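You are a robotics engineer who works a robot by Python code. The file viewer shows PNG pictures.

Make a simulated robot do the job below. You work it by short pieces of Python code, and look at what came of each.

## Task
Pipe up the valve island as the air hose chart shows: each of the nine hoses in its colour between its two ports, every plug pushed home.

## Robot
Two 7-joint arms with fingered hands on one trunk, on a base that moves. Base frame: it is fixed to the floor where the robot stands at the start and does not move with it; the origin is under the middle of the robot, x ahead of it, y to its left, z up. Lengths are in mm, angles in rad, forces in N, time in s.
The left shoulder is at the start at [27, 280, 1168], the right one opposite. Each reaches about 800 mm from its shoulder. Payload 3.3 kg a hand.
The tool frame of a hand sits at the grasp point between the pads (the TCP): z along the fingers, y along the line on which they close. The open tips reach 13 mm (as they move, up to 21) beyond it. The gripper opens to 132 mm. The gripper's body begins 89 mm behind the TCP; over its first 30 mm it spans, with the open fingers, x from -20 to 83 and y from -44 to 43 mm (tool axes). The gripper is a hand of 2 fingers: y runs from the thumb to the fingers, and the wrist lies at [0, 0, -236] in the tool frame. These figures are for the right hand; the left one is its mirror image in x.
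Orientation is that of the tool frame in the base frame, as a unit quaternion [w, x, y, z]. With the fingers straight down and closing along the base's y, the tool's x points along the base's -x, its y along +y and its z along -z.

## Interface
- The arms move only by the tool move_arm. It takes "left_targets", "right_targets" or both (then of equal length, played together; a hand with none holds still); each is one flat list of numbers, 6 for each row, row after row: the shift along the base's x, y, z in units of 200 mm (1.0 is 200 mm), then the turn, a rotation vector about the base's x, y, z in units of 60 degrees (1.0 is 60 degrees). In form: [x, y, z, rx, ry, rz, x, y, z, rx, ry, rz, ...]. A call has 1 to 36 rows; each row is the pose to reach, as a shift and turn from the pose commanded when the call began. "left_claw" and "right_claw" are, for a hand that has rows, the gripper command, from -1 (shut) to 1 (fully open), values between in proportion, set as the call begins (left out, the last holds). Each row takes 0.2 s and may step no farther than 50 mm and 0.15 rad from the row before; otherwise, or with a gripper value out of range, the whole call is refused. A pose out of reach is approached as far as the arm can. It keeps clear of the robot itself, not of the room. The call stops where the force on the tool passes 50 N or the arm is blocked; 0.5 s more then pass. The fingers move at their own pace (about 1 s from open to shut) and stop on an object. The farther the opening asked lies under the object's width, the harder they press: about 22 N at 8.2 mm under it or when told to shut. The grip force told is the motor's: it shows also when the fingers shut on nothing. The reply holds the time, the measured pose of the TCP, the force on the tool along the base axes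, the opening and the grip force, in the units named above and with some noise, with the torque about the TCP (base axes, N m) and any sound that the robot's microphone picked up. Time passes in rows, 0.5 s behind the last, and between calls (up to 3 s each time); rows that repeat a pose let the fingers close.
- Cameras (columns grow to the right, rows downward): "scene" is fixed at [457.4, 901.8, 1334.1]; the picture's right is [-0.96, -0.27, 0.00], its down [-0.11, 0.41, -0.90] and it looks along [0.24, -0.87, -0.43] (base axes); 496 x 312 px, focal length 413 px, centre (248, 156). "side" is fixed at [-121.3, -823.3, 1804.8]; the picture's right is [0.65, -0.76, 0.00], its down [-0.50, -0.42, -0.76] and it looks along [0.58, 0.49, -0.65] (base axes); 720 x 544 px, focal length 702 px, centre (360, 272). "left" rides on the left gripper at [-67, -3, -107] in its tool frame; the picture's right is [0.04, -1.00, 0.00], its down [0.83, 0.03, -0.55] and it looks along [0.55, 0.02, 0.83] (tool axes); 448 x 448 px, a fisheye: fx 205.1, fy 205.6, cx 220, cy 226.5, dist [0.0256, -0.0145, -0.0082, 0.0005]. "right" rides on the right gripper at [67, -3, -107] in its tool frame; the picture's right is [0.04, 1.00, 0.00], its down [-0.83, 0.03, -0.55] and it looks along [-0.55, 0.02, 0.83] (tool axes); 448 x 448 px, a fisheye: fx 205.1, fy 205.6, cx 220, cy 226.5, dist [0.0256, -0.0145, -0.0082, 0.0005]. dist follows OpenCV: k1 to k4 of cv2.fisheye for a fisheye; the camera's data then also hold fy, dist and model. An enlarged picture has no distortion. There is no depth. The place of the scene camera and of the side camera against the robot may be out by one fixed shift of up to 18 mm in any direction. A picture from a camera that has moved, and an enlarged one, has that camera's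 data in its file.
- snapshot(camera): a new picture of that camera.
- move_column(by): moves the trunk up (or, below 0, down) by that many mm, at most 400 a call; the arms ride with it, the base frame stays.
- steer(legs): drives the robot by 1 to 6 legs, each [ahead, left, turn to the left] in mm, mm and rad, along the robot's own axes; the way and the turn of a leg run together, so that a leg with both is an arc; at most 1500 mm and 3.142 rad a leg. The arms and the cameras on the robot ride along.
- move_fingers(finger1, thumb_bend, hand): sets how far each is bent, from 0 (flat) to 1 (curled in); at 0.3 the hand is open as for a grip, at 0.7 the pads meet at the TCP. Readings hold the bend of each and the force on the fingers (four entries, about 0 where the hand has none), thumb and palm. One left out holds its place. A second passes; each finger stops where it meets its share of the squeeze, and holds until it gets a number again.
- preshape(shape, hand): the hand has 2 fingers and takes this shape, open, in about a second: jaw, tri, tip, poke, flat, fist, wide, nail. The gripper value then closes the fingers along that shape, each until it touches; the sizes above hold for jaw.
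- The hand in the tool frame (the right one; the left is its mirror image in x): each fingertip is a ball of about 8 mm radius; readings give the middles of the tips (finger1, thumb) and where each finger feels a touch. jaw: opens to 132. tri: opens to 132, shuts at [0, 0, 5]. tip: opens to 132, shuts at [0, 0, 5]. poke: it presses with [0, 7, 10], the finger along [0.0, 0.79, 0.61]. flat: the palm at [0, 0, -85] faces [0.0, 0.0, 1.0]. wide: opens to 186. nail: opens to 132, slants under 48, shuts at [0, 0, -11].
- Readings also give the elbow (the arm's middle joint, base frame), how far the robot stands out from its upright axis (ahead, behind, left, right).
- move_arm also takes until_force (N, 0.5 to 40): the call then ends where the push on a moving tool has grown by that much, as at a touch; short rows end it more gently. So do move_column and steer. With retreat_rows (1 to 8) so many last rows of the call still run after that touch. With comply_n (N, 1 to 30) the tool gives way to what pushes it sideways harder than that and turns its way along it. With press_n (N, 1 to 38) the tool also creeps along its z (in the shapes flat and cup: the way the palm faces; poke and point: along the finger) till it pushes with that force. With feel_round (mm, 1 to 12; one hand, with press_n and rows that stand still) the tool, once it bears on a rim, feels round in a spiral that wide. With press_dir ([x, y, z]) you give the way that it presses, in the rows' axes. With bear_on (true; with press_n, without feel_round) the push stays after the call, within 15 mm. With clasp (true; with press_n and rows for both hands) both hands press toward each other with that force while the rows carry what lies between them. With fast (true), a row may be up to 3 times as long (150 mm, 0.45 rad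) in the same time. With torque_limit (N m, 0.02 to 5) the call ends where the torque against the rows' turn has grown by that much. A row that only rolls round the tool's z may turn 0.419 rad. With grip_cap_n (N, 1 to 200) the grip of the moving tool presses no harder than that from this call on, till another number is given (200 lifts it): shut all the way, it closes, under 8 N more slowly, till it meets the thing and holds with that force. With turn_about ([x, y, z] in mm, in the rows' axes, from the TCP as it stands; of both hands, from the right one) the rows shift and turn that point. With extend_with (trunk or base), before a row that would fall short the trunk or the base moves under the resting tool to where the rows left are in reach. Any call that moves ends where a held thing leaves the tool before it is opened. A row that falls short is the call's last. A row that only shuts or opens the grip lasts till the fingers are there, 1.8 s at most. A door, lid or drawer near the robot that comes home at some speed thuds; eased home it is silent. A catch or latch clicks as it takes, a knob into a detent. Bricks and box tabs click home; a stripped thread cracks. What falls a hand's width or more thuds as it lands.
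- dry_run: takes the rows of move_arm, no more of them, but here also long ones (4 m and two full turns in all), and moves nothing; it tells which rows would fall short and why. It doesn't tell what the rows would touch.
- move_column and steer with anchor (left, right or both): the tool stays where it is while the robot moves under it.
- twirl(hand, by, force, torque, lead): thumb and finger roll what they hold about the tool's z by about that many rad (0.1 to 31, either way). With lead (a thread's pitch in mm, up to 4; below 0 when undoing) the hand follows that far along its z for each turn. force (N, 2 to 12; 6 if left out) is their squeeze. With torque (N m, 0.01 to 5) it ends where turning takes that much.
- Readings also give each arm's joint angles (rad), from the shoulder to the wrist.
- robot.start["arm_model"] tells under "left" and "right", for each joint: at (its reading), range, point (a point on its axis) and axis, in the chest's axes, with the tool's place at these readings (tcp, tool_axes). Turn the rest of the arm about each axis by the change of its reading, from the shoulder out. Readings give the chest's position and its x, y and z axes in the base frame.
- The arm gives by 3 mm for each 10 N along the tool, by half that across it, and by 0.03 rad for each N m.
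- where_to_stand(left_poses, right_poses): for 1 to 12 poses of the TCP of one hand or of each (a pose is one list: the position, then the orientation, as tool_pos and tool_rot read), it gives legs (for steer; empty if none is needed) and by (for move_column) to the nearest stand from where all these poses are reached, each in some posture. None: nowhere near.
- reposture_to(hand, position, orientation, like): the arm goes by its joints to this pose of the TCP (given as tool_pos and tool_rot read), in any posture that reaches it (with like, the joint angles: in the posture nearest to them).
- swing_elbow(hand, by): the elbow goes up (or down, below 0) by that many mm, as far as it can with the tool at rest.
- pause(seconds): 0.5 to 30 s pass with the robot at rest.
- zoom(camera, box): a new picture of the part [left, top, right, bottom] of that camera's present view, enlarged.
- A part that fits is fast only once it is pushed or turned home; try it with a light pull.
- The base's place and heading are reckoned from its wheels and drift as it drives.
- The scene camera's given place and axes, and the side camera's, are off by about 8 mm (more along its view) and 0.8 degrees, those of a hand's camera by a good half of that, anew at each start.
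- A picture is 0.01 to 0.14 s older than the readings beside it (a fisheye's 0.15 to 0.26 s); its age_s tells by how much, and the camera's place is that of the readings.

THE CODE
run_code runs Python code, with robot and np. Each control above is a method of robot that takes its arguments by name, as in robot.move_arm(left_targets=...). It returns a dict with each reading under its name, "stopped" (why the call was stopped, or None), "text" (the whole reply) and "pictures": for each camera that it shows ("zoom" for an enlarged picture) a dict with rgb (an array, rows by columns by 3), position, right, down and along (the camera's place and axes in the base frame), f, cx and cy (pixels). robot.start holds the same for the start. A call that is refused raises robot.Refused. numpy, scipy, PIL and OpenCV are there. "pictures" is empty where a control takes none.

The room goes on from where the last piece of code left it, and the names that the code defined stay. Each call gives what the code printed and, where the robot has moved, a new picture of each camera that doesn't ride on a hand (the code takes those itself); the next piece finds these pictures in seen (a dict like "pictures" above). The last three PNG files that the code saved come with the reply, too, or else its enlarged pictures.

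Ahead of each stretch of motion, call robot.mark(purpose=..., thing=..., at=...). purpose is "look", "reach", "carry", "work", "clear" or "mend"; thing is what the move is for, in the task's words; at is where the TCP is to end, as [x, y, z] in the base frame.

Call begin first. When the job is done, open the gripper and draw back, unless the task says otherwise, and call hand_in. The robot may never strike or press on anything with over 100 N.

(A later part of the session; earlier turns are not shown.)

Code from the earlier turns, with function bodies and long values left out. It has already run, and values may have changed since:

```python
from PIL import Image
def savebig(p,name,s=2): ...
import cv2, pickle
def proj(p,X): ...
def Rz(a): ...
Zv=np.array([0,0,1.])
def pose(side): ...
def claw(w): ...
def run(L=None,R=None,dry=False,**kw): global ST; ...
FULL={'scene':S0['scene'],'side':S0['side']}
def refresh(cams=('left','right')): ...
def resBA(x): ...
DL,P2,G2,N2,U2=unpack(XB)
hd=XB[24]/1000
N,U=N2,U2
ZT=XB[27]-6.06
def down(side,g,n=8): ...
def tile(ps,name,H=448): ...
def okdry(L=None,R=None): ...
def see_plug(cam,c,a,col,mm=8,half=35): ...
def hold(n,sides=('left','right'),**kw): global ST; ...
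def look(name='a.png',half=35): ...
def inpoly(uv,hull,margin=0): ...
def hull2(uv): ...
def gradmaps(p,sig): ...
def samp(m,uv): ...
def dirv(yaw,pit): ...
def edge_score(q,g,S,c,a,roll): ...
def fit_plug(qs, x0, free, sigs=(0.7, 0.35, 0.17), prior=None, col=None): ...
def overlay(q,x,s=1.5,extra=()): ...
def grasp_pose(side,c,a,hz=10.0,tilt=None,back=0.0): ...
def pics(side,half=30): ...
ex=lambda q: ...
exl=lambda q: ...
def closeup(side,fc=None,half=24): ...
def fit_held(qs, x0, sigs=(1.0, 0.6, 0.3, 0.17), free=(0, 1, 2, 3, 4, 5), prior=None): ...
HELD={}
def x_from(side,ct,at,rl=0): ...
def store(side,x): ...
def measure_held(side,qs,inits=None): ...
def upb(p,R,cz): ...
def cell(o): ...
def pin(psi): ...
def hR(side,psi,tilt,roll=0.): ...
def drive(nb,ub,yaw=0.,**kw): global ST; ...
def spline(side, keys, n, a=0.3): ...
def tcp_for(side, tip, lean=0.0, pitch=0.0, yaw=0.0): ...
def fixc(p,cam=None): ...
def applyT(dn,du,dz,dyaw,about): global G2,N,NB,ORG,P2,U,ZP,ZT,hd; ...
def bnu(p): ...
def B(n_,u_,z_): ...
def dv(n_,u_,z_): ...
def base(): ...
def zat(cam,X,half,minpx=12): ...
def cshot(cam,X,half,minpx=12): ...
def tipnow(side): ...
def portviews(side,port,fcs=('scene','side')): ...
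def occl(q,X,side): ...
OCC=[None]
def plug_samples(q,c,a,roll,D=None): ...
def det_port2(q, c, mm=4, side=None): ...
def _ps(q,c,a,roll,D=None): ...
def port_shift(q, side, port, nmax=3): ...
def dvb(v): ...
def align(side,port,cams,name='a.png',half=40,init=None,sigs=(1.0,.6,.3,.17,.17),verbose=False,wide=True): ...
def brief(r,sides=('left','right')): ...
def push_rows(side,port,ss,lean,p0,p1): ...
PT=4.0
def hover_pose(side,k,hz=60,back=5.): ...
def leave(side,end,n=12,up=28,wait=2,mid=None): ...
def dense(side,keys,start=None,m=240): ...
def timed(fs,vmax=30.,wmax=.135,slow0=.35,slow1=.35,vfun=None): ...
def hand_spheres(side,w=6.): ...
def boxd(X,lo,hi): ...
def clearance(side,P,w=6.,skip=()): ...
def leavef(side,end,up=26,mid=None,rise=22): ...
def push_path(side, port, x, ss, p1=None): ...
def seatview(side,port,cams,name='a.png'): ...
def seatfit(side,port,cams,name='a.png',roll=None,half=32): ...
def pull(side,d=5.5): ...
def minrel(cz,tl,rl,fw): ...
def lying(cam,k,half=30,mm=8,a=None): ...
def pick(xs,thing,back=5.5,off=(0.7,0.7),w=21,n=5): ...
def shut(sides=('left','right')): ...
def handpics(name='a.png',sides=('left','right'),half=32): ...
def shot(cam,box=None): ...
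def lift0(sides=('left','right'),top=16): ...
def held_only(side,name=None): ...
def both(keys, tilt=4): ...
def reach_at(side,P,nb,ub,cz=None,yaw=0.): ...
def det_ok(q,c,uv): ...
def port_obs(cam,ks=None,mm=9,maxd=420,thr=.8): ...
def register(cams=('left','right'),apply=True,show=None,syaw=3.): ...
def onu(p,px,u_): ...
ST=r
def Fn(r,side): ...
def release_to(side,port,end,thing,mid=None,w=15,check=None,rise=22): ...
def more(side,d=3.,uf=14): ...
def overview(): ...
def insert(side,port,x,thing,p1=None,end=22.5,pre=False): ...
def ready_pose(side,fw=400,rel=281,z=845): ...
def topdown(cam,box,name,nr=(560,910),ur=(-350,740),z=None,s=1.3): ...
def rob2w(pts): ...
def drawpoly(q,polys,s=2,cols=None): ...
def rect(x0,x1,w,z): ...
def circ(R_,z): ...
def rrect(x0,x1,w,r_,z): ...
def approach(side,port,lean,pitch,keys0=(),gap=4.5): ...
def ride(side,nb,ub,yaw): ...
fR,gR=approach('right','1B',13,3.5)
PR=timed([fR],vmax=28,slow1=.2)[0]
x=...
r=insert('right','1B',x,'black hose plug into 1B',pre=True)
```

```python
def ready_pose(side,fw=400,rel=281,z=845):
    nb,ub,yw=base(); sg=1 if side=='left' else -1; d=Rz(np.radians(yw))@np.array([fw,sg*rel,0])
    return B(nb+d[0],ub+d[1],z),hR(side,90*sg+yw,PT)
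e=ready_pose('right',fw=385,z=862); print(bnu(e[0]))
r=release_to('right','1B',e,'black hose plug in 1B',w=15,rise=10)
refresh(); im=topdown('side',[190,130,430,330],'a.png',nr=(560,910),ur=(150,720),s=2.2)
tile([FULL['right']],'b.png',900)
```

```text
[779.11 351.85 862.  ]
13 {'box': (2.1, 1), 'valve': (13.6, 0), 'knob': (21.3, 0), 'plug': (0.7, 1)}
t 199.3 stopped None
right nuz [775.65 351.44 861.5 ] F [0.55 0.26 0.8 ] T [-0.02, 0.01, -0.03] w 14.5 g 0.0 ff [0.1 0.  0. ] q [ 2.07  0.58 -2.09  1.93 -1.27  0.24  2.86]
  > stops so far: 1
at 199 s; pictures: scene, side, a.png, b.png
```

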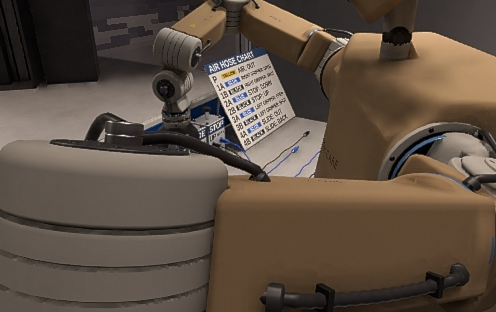

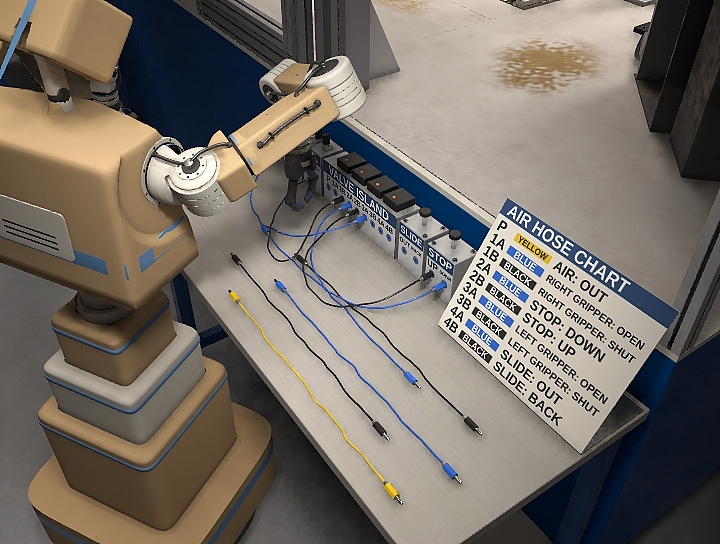

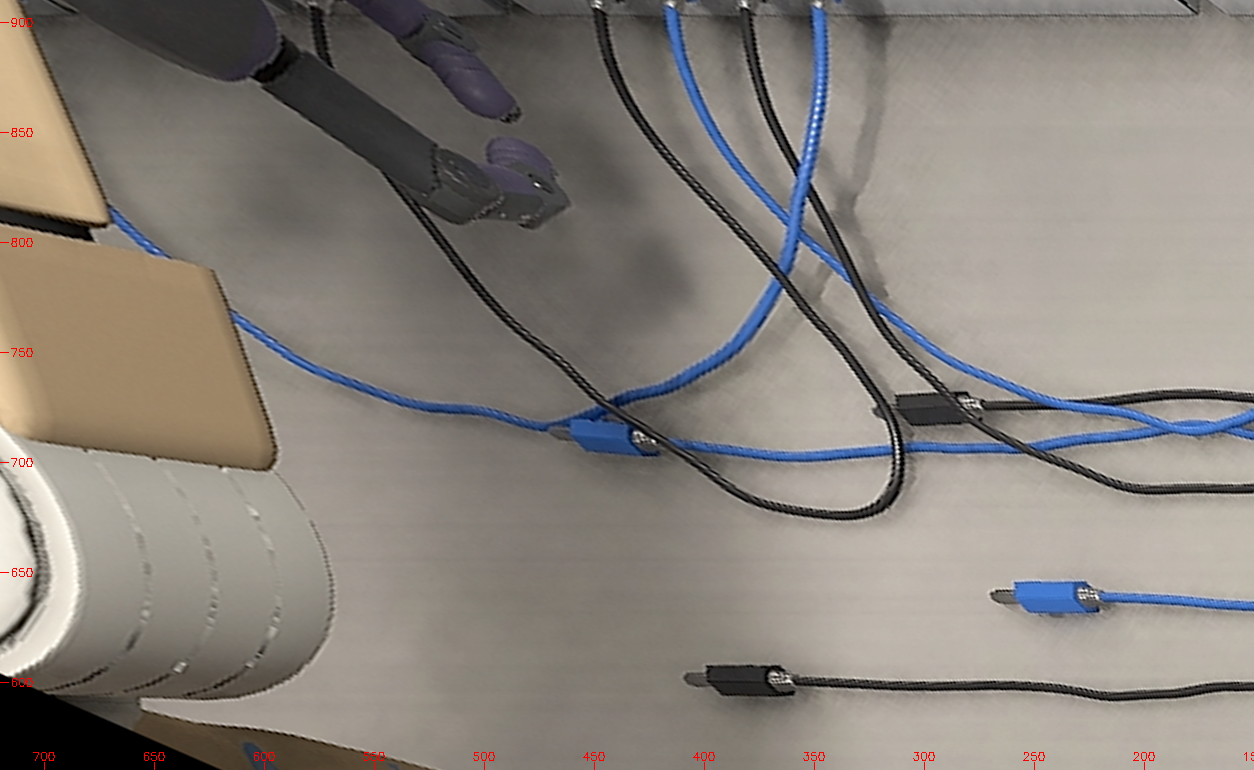

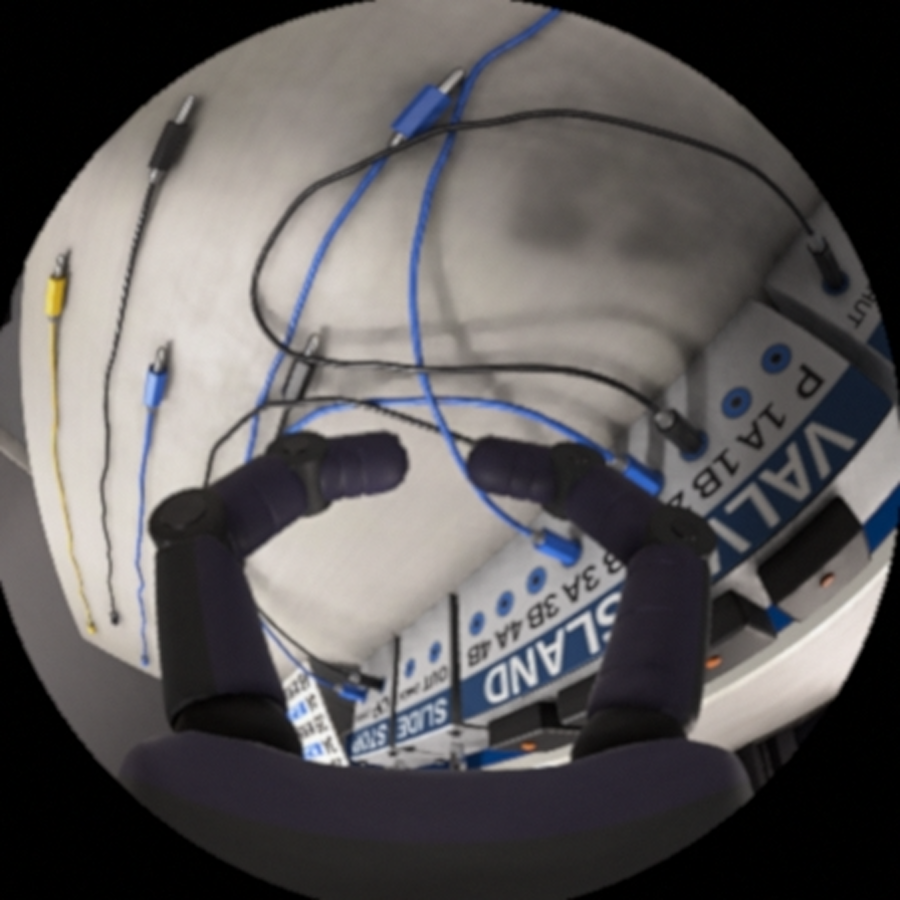

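```python
robot.mark(purpose='reach',thing='blue hose for 1A',at=[float(v) for v in ride('left',308,155,0)])
r=drive(308,155,0); brief(r); print(base())
ob=register(show='a.png',syaw=8.); print(base())
refresh(); xL,qL=lying('left','5L'); xR,qR=lying('right','5R')
tile([overlay(qL,xL),overlay(qR,xR)],'b.png',520); tile([FULL['left'],FULL['right']],'c.png',700)
```

```text
t 201.6 stopped None
left nuz [702.83 432.59 850.8 ] F [ 0.66 -0.12  0.7 ] T [0.01, 0.02, -0.01] w 14.8 g 0.1 ff [0. 0. 0.] q [ 2.01  0.58 -2.06  1.85 -1.29  0.22  2.79]
right nuz [ 688.54 -129.91  861.8 ] F [-0.21  1.08 -0.2 ] T [0.01, 0.01, 0.02] w 14.5 g 0.0 ff [0.1 0.1 0. ] q [ 2.07  0.58 -2.08  1.93 -1.27  0.24  2.86]
  > stops so far: 1
(np.float64(307.2), np.float64(146.8), np.float64(-0.02))
register [('l', 'RGo'), ('l', 'P')] dn du dz [ 1.73 -7.57  0.02] yaw deg -0.01 rms 0.29
(np.float64(305.6), np.float64(154.2), np.float64(-0.01))
5L at [710.48 434.86 768.18] moved [ 0.47 -2.83  0.  ] yaw 85.2 score 0.49
5R at [ 713.02 -135.63  768.18] moved [ 2.87 -0.59  0.  ] yaw -89.5 score 0.43
at 202 s; pictures: scene, side, a.png, b.png, c.png
```

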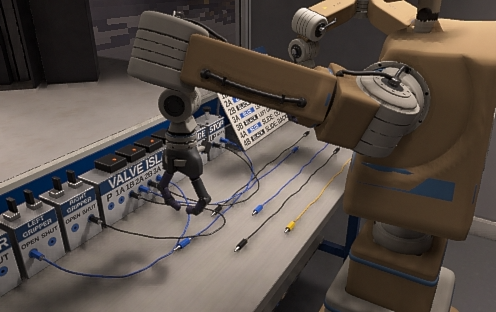

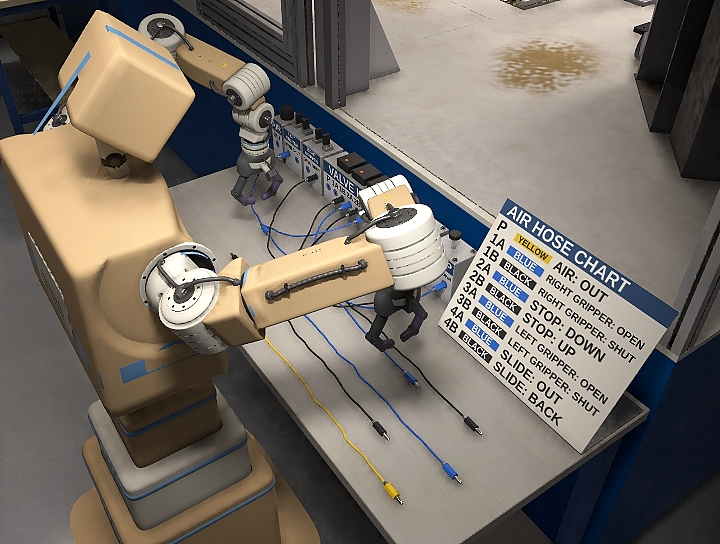

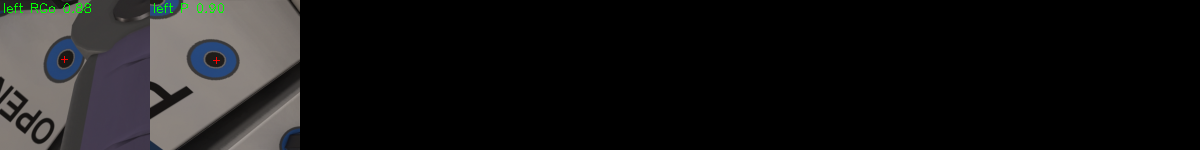

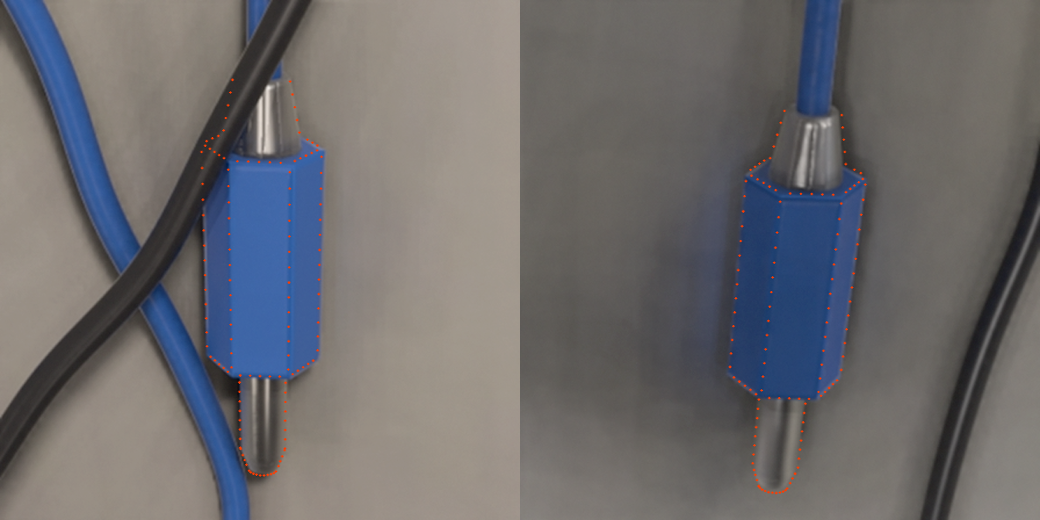

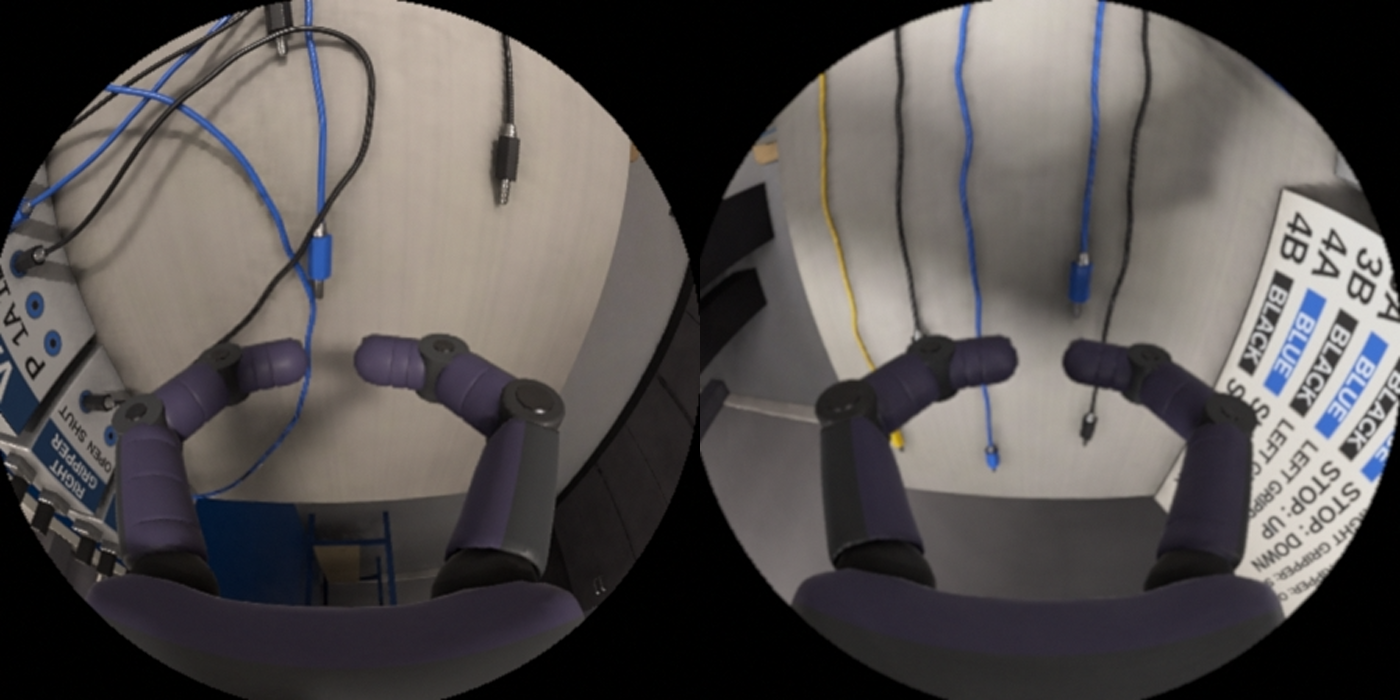

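```python
def local(q,x,name,al=(-60,80),lt=(-55,55),z=2,s=7,marks=()):
    a=dirv(np.radians(x[3]),0); b=np.cross(Zv,a); b=b*np.sign(b@N)
    aa,bb=np.meshgrid(np.arange(al[1],al[0],-1/s),np.arange(lt[1],lt[0],-1/s))
    X=np.r_[x[:2],ZT+z]+aa[...,None]*a+bb[...,None]*b; uv=proj(q,X.reshape(-1,3)).reshape(*aa.shape,2).astype(np.float32)
    im=np.ascontiguousarray(cv2.remap(q['rgb'].astype(np.uint8),uv[...,0],uv[...,1],cv2.INTER_CUBIC)); im=np.ascontiguousarray((255*(im/255.)**.8).astype(np.uint8))
    for t in range(al[0],al[1],10):
        xx=int((al[1]-t)*s); cv2.line(im,(xx,0),(xx,im.shape[0]),(255,120,120) if t==0 else (190,170,170),1); cv2.putText(im,str(t),(xx+2,im.shape[0]-6),cv2.FONT_HERSHEY_SIMPLEX,.4,(255,0,0),1)
    for t in range(int(np.ceil(lt[0]/10))*10,lt[1],10):
        yy=int((lt[1]-t)*s); cv2.line(im,(0,yy),(im.shape[1],yy),(255,120,120) if t==0 else (190,170,170),1); cv2.putText(im,str(t),(2,yy-2),cv2.FONT_HERSHEY_SIMPLEX,.4,(255,0,0),1)
    for m in marks: cv2.circle(im,(int((al[1]-m[0])*s),int((lt[1]-m[1])*s)),int(8*s),(0,255,0),1)
    Image.fromarray(im).save(name)
local(zat('left',xL[:3]+U*10,75),xL,'a.png',marks=[(46,-7),(42,6),(34,16),(15,18),(-6,18)])
local(zat('right',xR[:3],60),xR,'b.png',al=(-40,50),lt=(-35,45),marks=[(-6,17),(-6,-17)])
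```

```text
at 202 s; pictures: a.png, b.png
```

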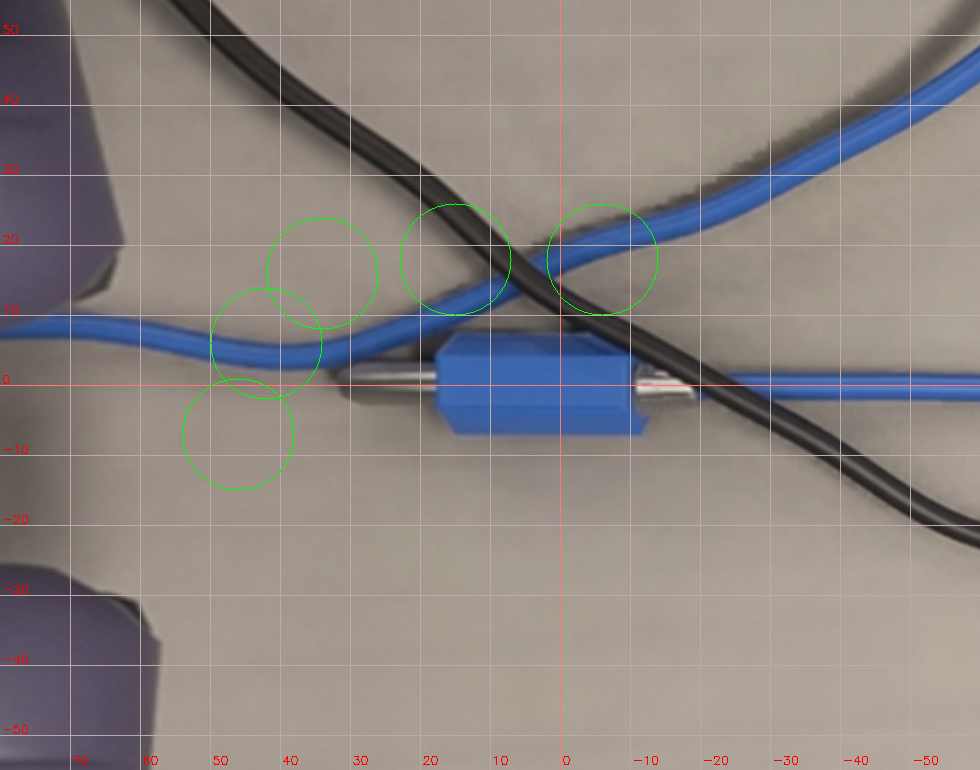

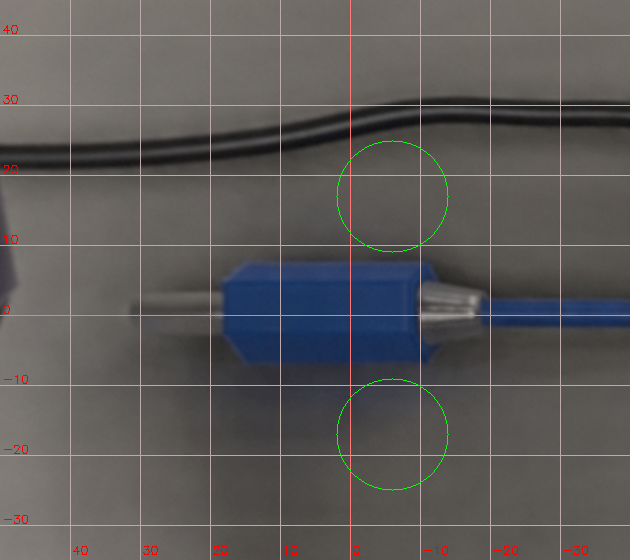

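```python
aL=dirv(np.radians(xL[3]),0); bL=-np.cross(Zv,aL)
xs0=xL.copy(); xs0[:3]=xL[:3]+aL*54+bL*(-25.5)
r=pick({'left':xs0,'right':xR},'blue hose for 1A',back=6,off=(0,-0.6),w=20.5,n=7)
handpics(half=45)
```

```text
left {}
right {}
left off target [-0.65  2.09 -0.16]
right off target [0.16 1.42 1.74]
t 204.7 stopped None
left nuz [689.35 488.65 756.9 ] F [0.12 0.14 0.95] T [-0.02, -0.01, -0.01] w 19.6 g 0.1 ff [1.3 1.1 0. ] q [ 1.8   0.69 -2.15  1.82 -1.15 -0.02  2.58]
right nuz [ 713.2  -129.32  757.6 ] F [0.03 0.03 0.41] T [-0.01, -0.01, -0.04] w 19.2 g 0.1 ff [0.  0.2 0. ] q [ 1.79  0.54 -2.13  1.7  -1.14  0.05  2.7 ]
  > stops so far: 1
at 205 s; pictures: scene, side, a.png
```

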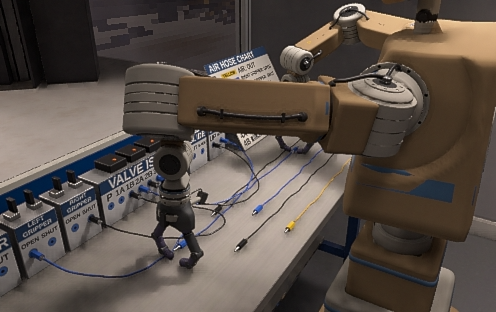

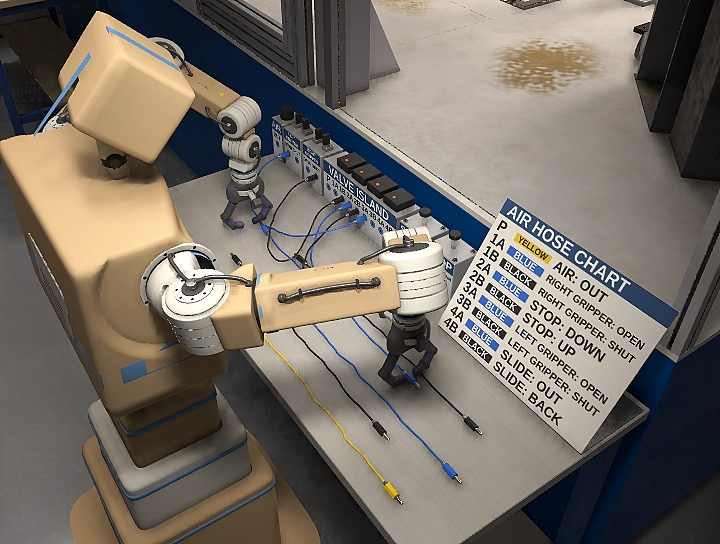

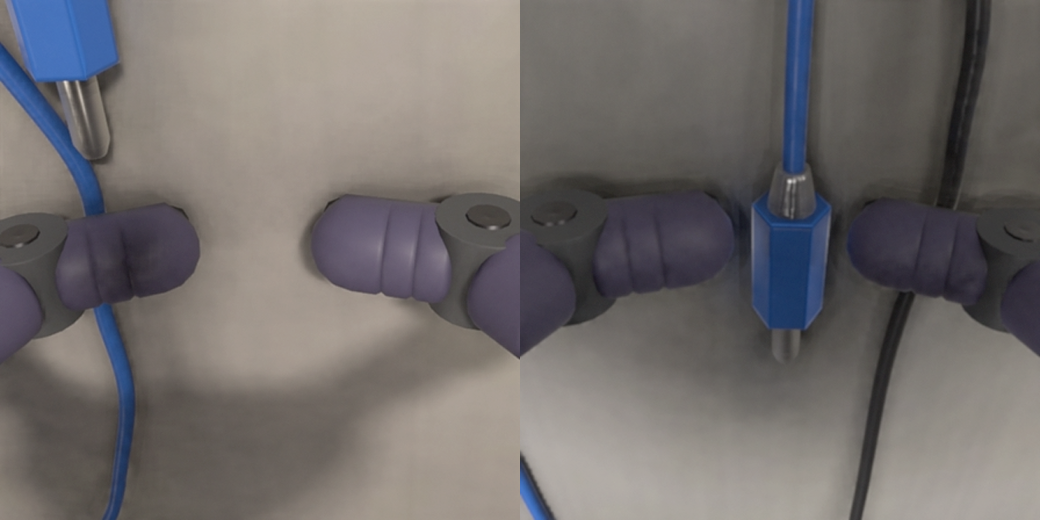

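```python
g=grasp_pose('left',xL[:3],aL,10.5,tilt=np.radians(PT),back=6); z0=pose('left')[0][2]+0.5
offs=[(53.5,-21),(52,-14),(50,-7),(46,-1.5),(39,0.8),(30,1),(21,1),(12,0.6),(5,0),(0,-0.3)]
P=[(np.r_[(g[0]+aL*a_+bL*b_)[:2],z0],g[1]) for a_,b_ in offs]
if okdry(P):
    robot.mark(purpose='reach',thing='blue hose for 1A',at=[float(v) for v in P[-1][0]])
    r=run(P,until_force=5); brief(r,('left',)); print(dvb(pose('left')[0]-P[-1][0]))
handpics(half=45)
```

```text
t 208.0 stopped None
left nuz [710.82 429.89 758.3 ] F [0.32 3.21 4.3 ] T [-0.03, 0.0, 0.06] w 20.9 g 0.2 ff [2.3 0.6 0. ] q [ 1.76  0.51 -2.08  1.7  -1.18  0.03  2.66]
  > stops so far: 1
[1.05 0.01 0.9 ]
at 208 s; pictures: scene, side, a.png
```

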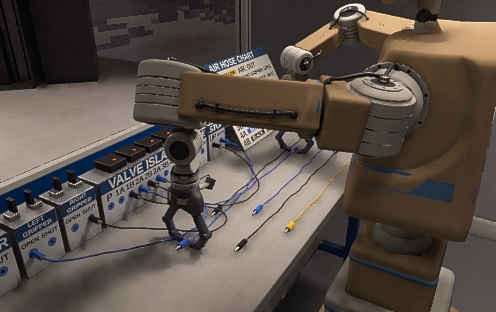

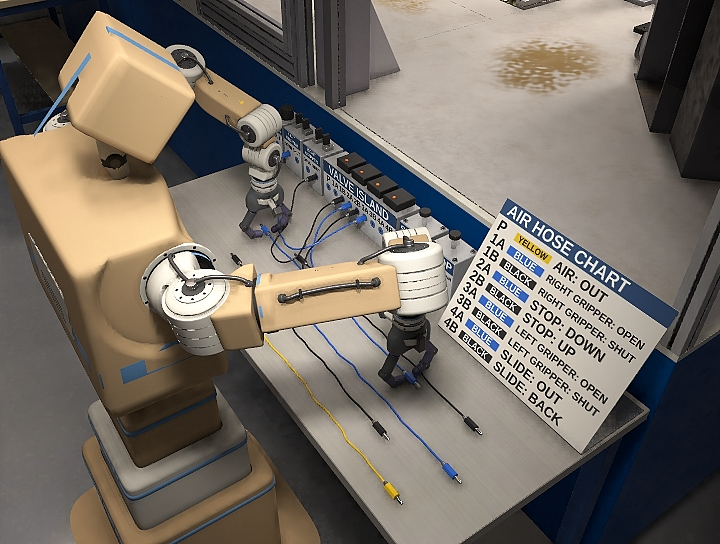

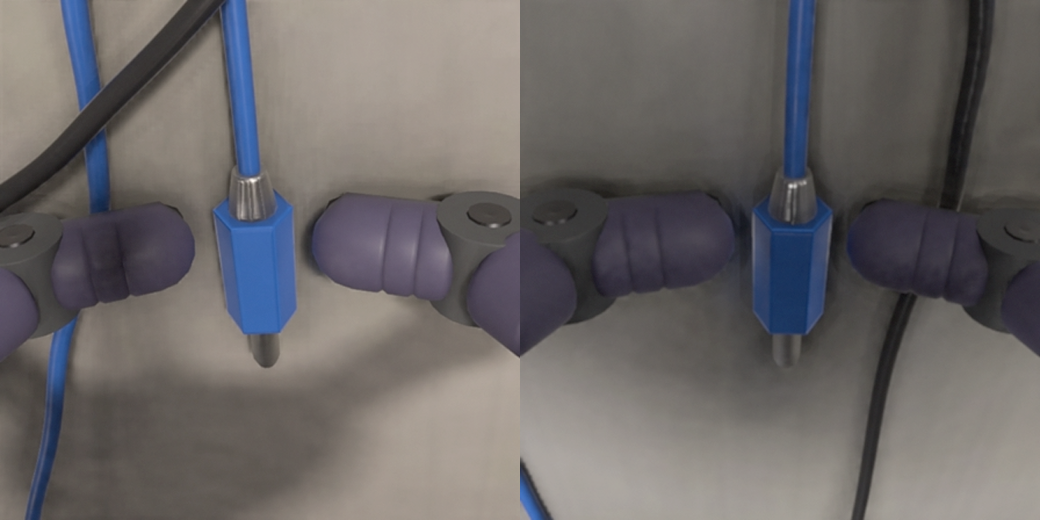

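```python
r=shut()
ims=[held_only(s) for s in ('left','right')]; tile(ims,'a.png',520)
```

```text
t 210.1 stopped None
left nuz [708.99 429.37 759.  ] F [0.24 0.56 4.25] T [0.0, 0.01, 0.03] w 6.4 g 22.4 ff [19.4 19.5  0. ] q [ 1.76  0.51 -2.08  1.7  -1.18  0.03  2.66]
right nuz [ 713.14 -129.85  757.9 ] F [-0.33  0.38  3.53] T [0.01, 0.02, 0.01] w 7.7 g 21.6 ff [17.6 18.2  0. ] q [ 1.79  0.54 -2.13  1.7  -1.14  0.05  2.7 ]
  > stops so far: 1
score 0.52 left in tool: centre [ 8.06 -0.64 -8.59] ahead 8.1 rel tilt 1.5 rel yaw 0.0 roll 3.7 tip [37.05 -0.64 -7.83]
score 0.53 right in tool: centre [-5.52 -0.45 -8.86] ahead 5.5 rel tilt 2.6 rel yaw -0.5 roll 1.1 tip [-34.49  -0.69  -7.57]
at 210 s; pictures: scene, side, a.png
```

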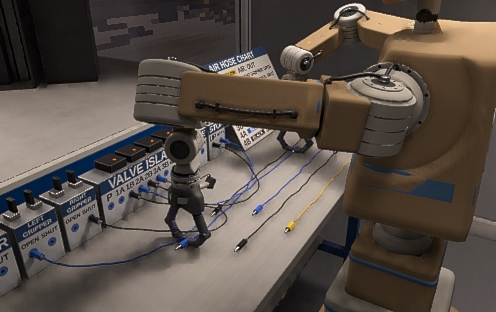

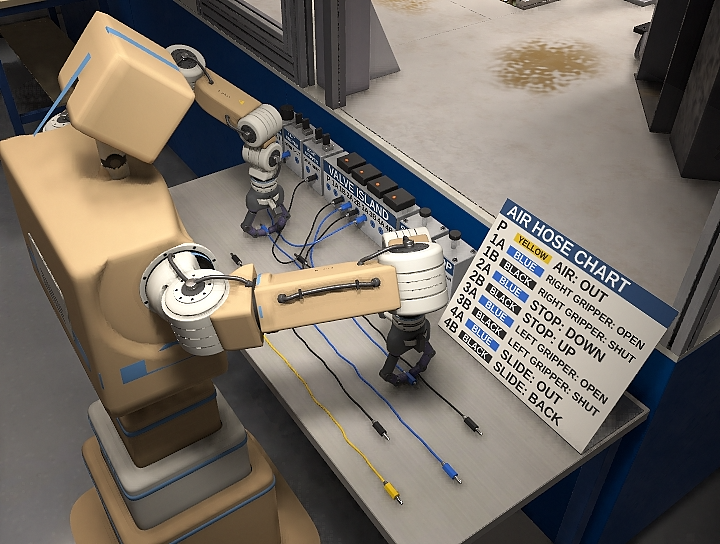

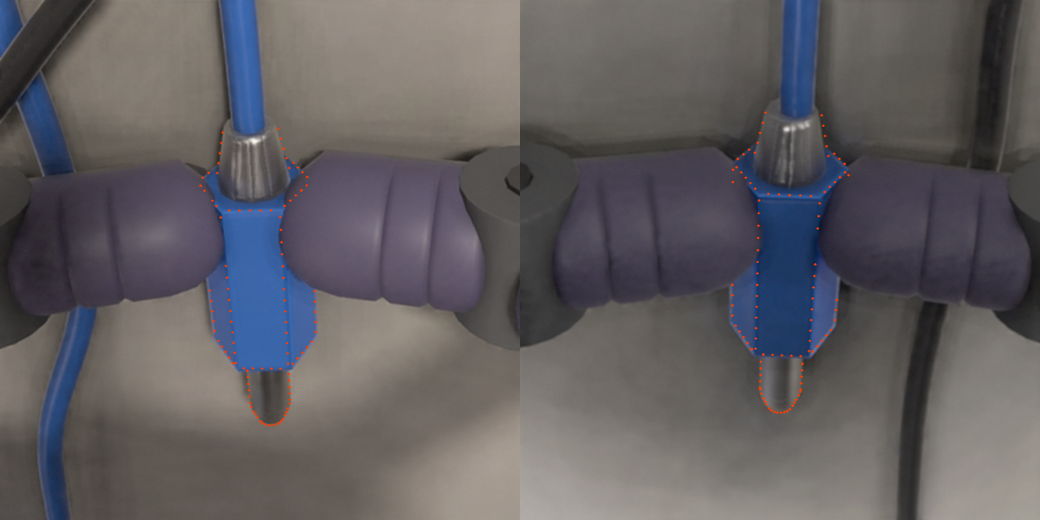

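```python
robot.mark(purpose='carry',thing='blue hose for 1A',at=[float(v) for v in B(592,420,835)])
def liftrows(side,zs=(1,2.2,3.6,5.2,8)):
    p0,R0=pose(side); return [(p0+Zv*z+U*z/12*(-1 if side=='left' else 1)-N*max(0,z-3)*.8,R0) for z in zs]
l0,r0=liftrows('left'),liftrows('right'); uc=150.
ks=[(.3,675,uc,557,776,85),(.62,632,uc,552,796,79),(1,592,uc,536,835,66)]
fL=dense('left',[(t,B(n_,c_+S_/2,z_),hR('left',ps,4)) for t,n_,c_,S_,z_,ps in ks],start=l0[-1])
fR=dense('right',[(t,B(n_,c_-S_/2,z_),hR('right',-ps,4)) for t,n_,c_,S_,z_,ps in ks],start=r0[-1])
PL,PR=timed([fL,fR],vmax=22,slow0=.3,slow1=.5); PL=l0+PL; PR=r0+PR; print(len(PL))
if okdry(PL,PR):
    r=run(PL,PR); brief(r); overview()
```

```text
13
t 213.1 stopped None
left nuz [591.06 417.21 833.5 ] F [-0.48  0.59 -0.4 ] T [0.03, -0.03, 0.01] w 5.1 g 21.8 ff [20.8 20.6  0.1] q [ 2.01  0.61 -2.03  2.42 -1.25  0.02  2.89]
right nuz [ 592.81 -119.91  834.1 ] F [-0.41  0.71 -0.5 ] T [0.01, -0.02, 0.02] w 7.0 g 21.7 ff [19.6 19.6  0.1] q [ 2.02  0.68 -2.05  2.42 -1.26  0.03  2.81]
  > stops so far: 1
at 213 s; pictures: scene, side, b.png, c.png
```

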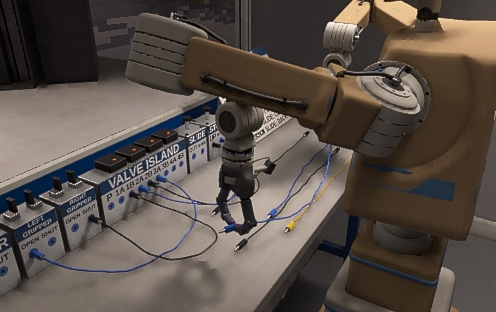

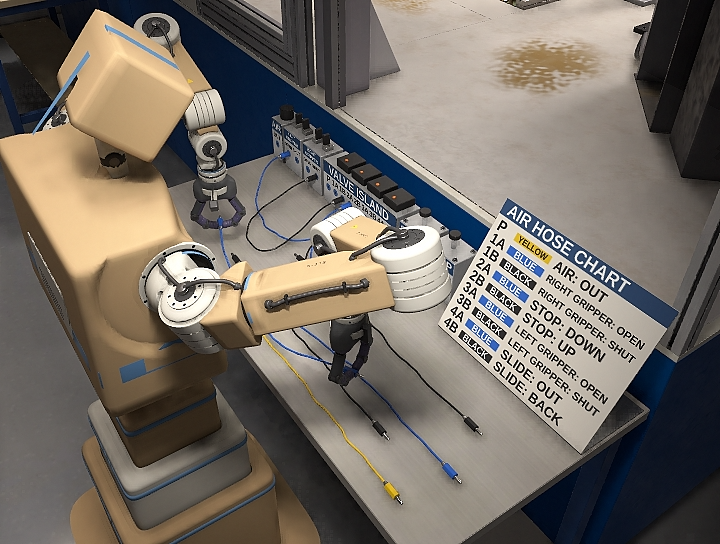

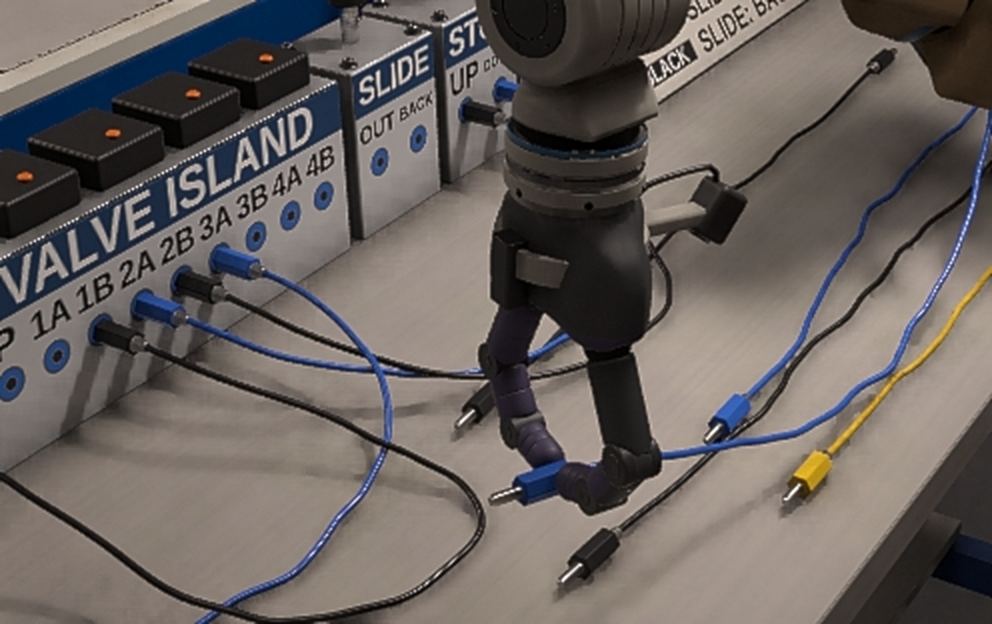

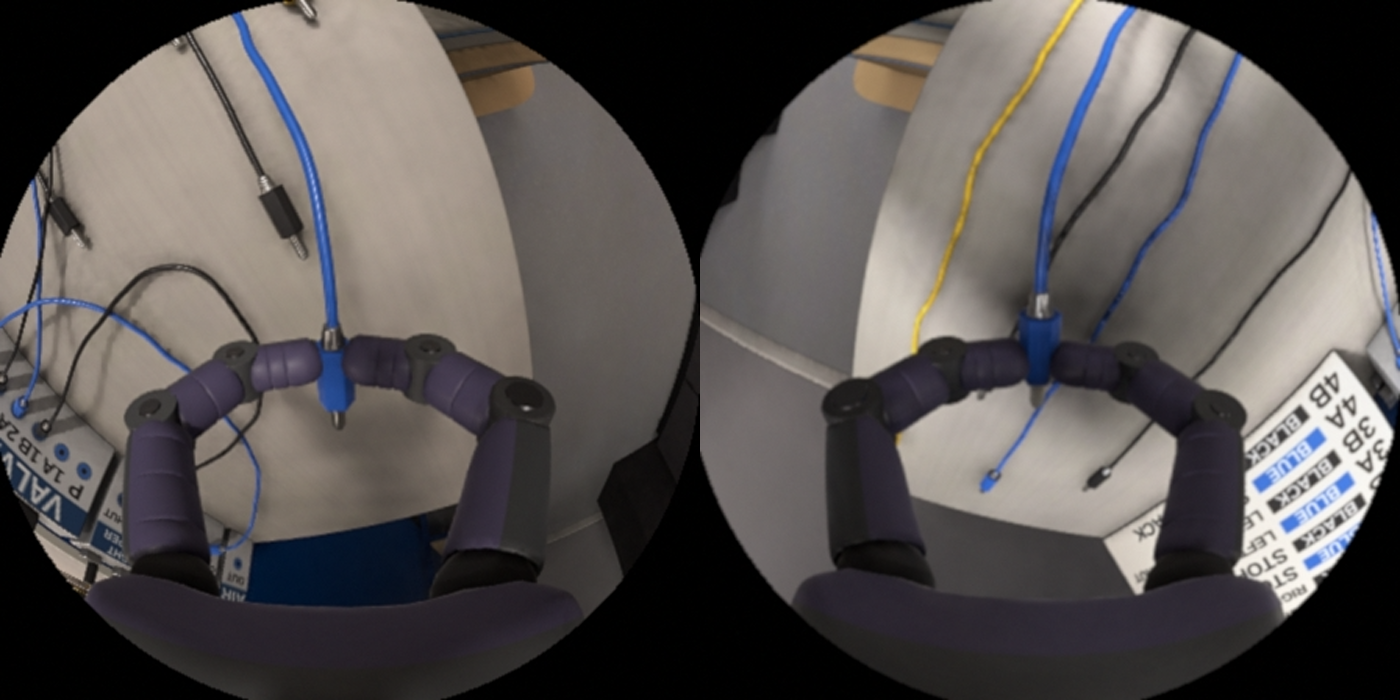

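```python
def held_wide(side,axs=(-9,-6,-3,0,3,6,8)):
    refresh((side,)); p0,R0=pose(side); sg=1 if side=='left' else -1; OCC[0]=side
    q=zat(side,p0+R0@np.array([sg*2,-1,-8.]),36)
    def pr(z):
        ct=R0.T@(z[:3]-p0); return .004*(ct[2]+8.2)**2
    res=[fit_plug([q],x_from(side,np.array([sg*ax,-.5,-8.2]),np.array([sg*np.cos(tl),0,np.sin(tl)])),[0,1,2,3,4,5],sigs=(1,.6,.3,.17),prior=pr) for ax in axs for tl in (-.2,0.02,.2)]
    x,sc=max(res,key=lambda o:o[1]); print('score',round(sc,2),end=' '); store(side,x); im=overlay(q,x); OCC[0]=None; return im
ims=[held_wide(s) for s in ('left','right')]; tile(ims,'a.png',560)
print(ST['right_touch'],ST['right_fingertips'],ST['left_touch'])
im=topdown('side',None,'b.png',nr=(500,910))
a=shot('scene',[170,110,400,290]); savebig(a,'c.png')
```

```text
score 0.46 left in tool: centre [ 7.99 -0.15 -7.79] ahead 8.0 rel tilt 0.7 rel yaw 0.4 roll 4.5 tip [36.99  0.05 -7.45]
score 0.55 right in tool: centre [ 6.36 -0.47 -8.62] ahead -6.4 rel tilt 0.9 rel yaw 0.2 roll 0.3 tip [-22.63  -0.37  -8.18]
[[-0.1, 4.7, -7.1], [0.0, -7.2, -6.2]] [[0.0, 10.3, -12.6], [-0.9, -11.7, -13.6]] [[0.5, 5.2, -6.8], [1.9, -6.8, -6.0]]
at 214 s; pictures: a.png, b.png, c.png
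```

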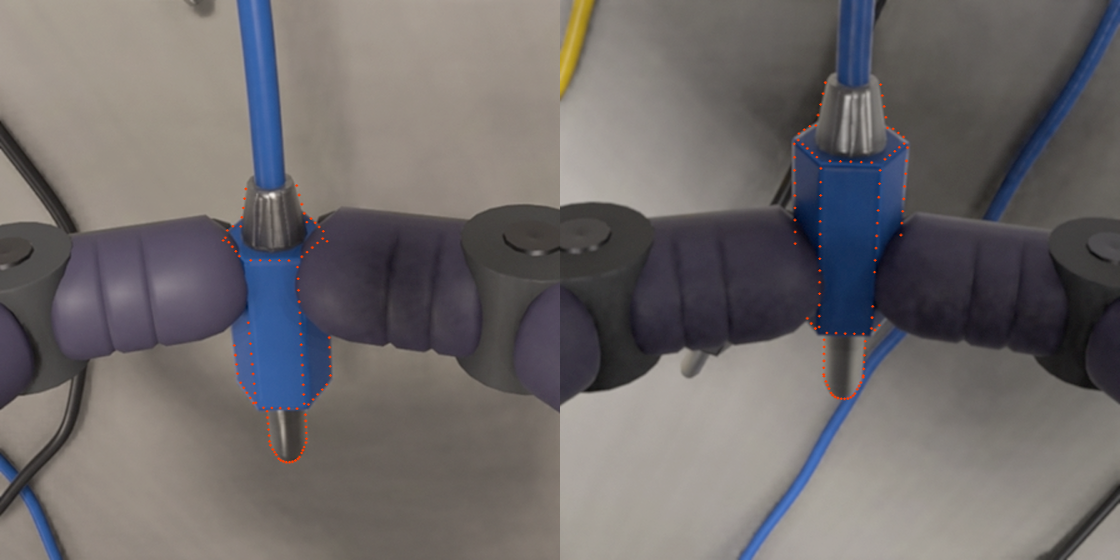

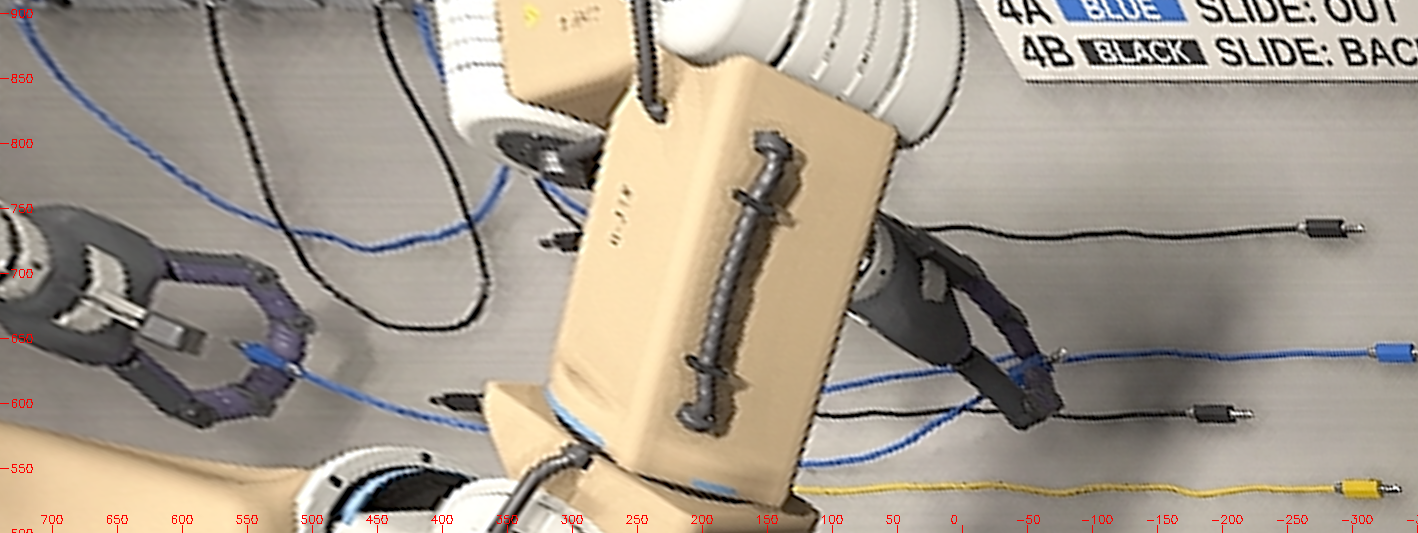

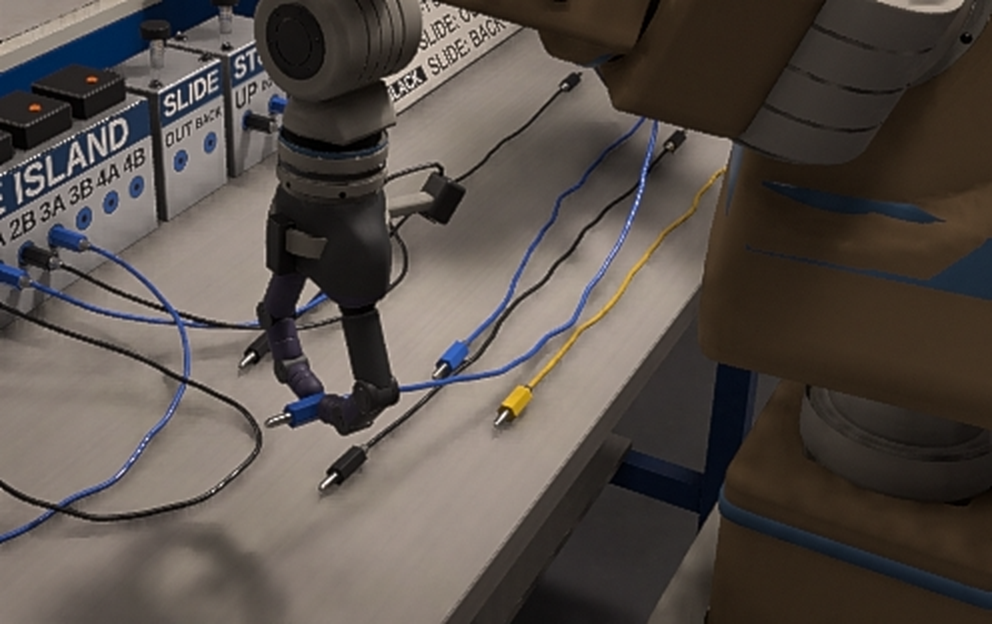

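```python
ct,at,_=HELD['right']; Rg=hR('right',-80,2.0); cT=B(680,-96,ZT+6.0)
pg=cT-Rg@ct
f=dense('right',[(.6,B(662,-106,790),hR('right',-77,2.5)),(1,pg+Zv*1.5,Rg)])
PR=timed([f],vmax=26,slow1=.15)[0]; print(len(PR),bnu(pg),np.linalg.norm(pg-pose('left')[0]))
if okdry(None,PR):
    robot.mark(purpose='mend',thing='blue hose for 1A',at=[float(v) for v in pg])
    r=run(None,PR); r=hold(3,sides=('right',),press_n=2.5,press_dir=[0,0,-1]); brief(r,('right',))
    im=held_wide('right',(-8,-6,-4)); tile([im],'a.png',560)
```

```text
8 [ 681.62 -102.47  759.74] 532.6514329421415
t 217.3 stopped None
right nuz [ 680.12 -101.47  760.1 ] F [0.28 0.07 0.07] T [0.01, -0.01, -0.01] w 7.0 g 22.1 ff [19.6 19.4  0.1] q [ 1.77  0.55 -2.09  1.86 -1.15 -0.02  2.68]
  > stops so far: 1
score 0.48 right in tool: centre [ 6.22 -0.59 -9.74] ahead -6.2 rel tilt 3.4 rel yaw 0.1 roll -0.0 tip [-22.73  -0.54  -8.  ]
at 217 s; pictures: scene, side, a.png
```

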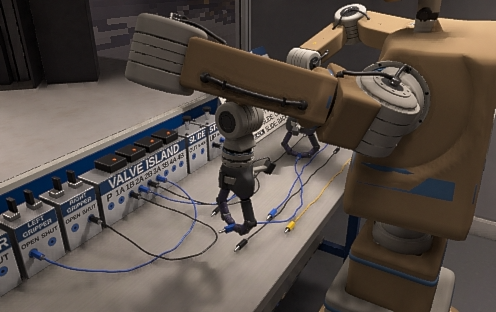

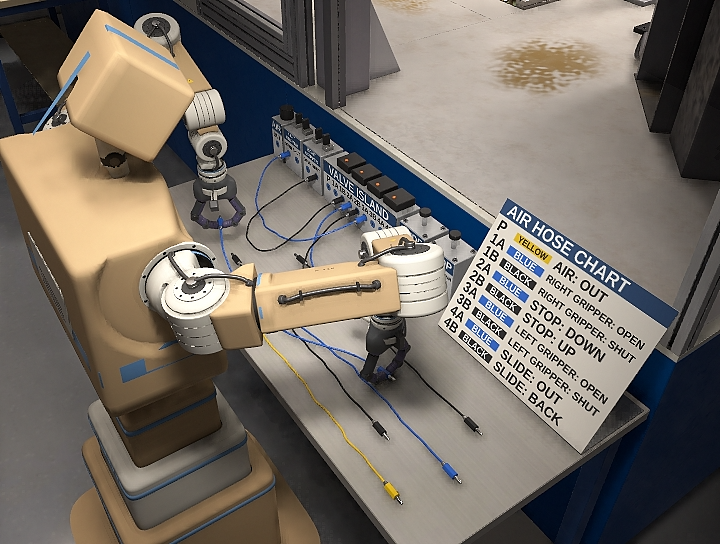

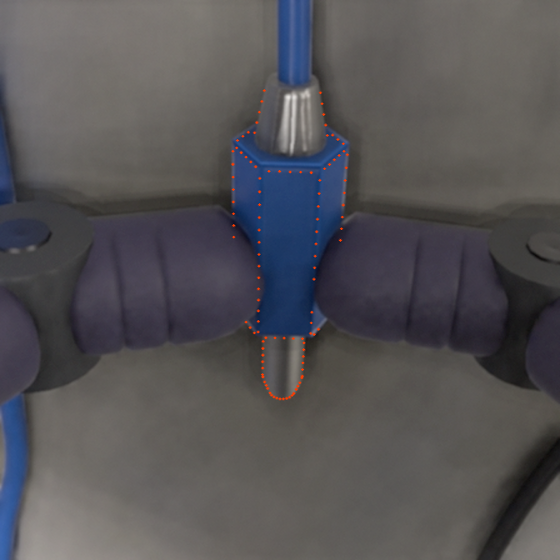

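```python
r=hold(3,sides=('right',),right_claw=claw(20),press_n=2,press_dir=[0,0,-1]); brief(r,('right',))
refresh(('right',)); x0=x_from('right',*HELD['right']); x0[2]=ZT+6.1; x0[4]=0; x0[5]=0
OCC[0]='right'; q=zat('right',x0[:3],36)
res_=[fit_plug([q],x0+np.r_[dv(dn,0,0),dy,0,0],[0,1,3]) for dn in (-1.5,0,1.5) for dy in (-5,0,5)]; xR,sc=max(res_,key=lambda o:o[1])
print(bnu(xR[:3]),xR[3]-np.degrees(hd),sc); tile([overlay(q,xR)],'a.png',560); OCC[0]=None
```

```text
t 219.0 stopped None
right nuz [ 679.39 -102.2   757.8 ] F [ 0.08 -0.18 -0.12] T [-0.01, 0.03, 0.0] w 19.4 g 0.0 ff [0.  0.2 0.1] q [ 1.76  0.55 -2.09  1.86 -1.15 -0.03  2.68]
  > stops so far: 1
[677.   -95.88 768.22] -71.60177288160733 0.5044633463829332
at 219 s; pictures: scene, side, a.png
```

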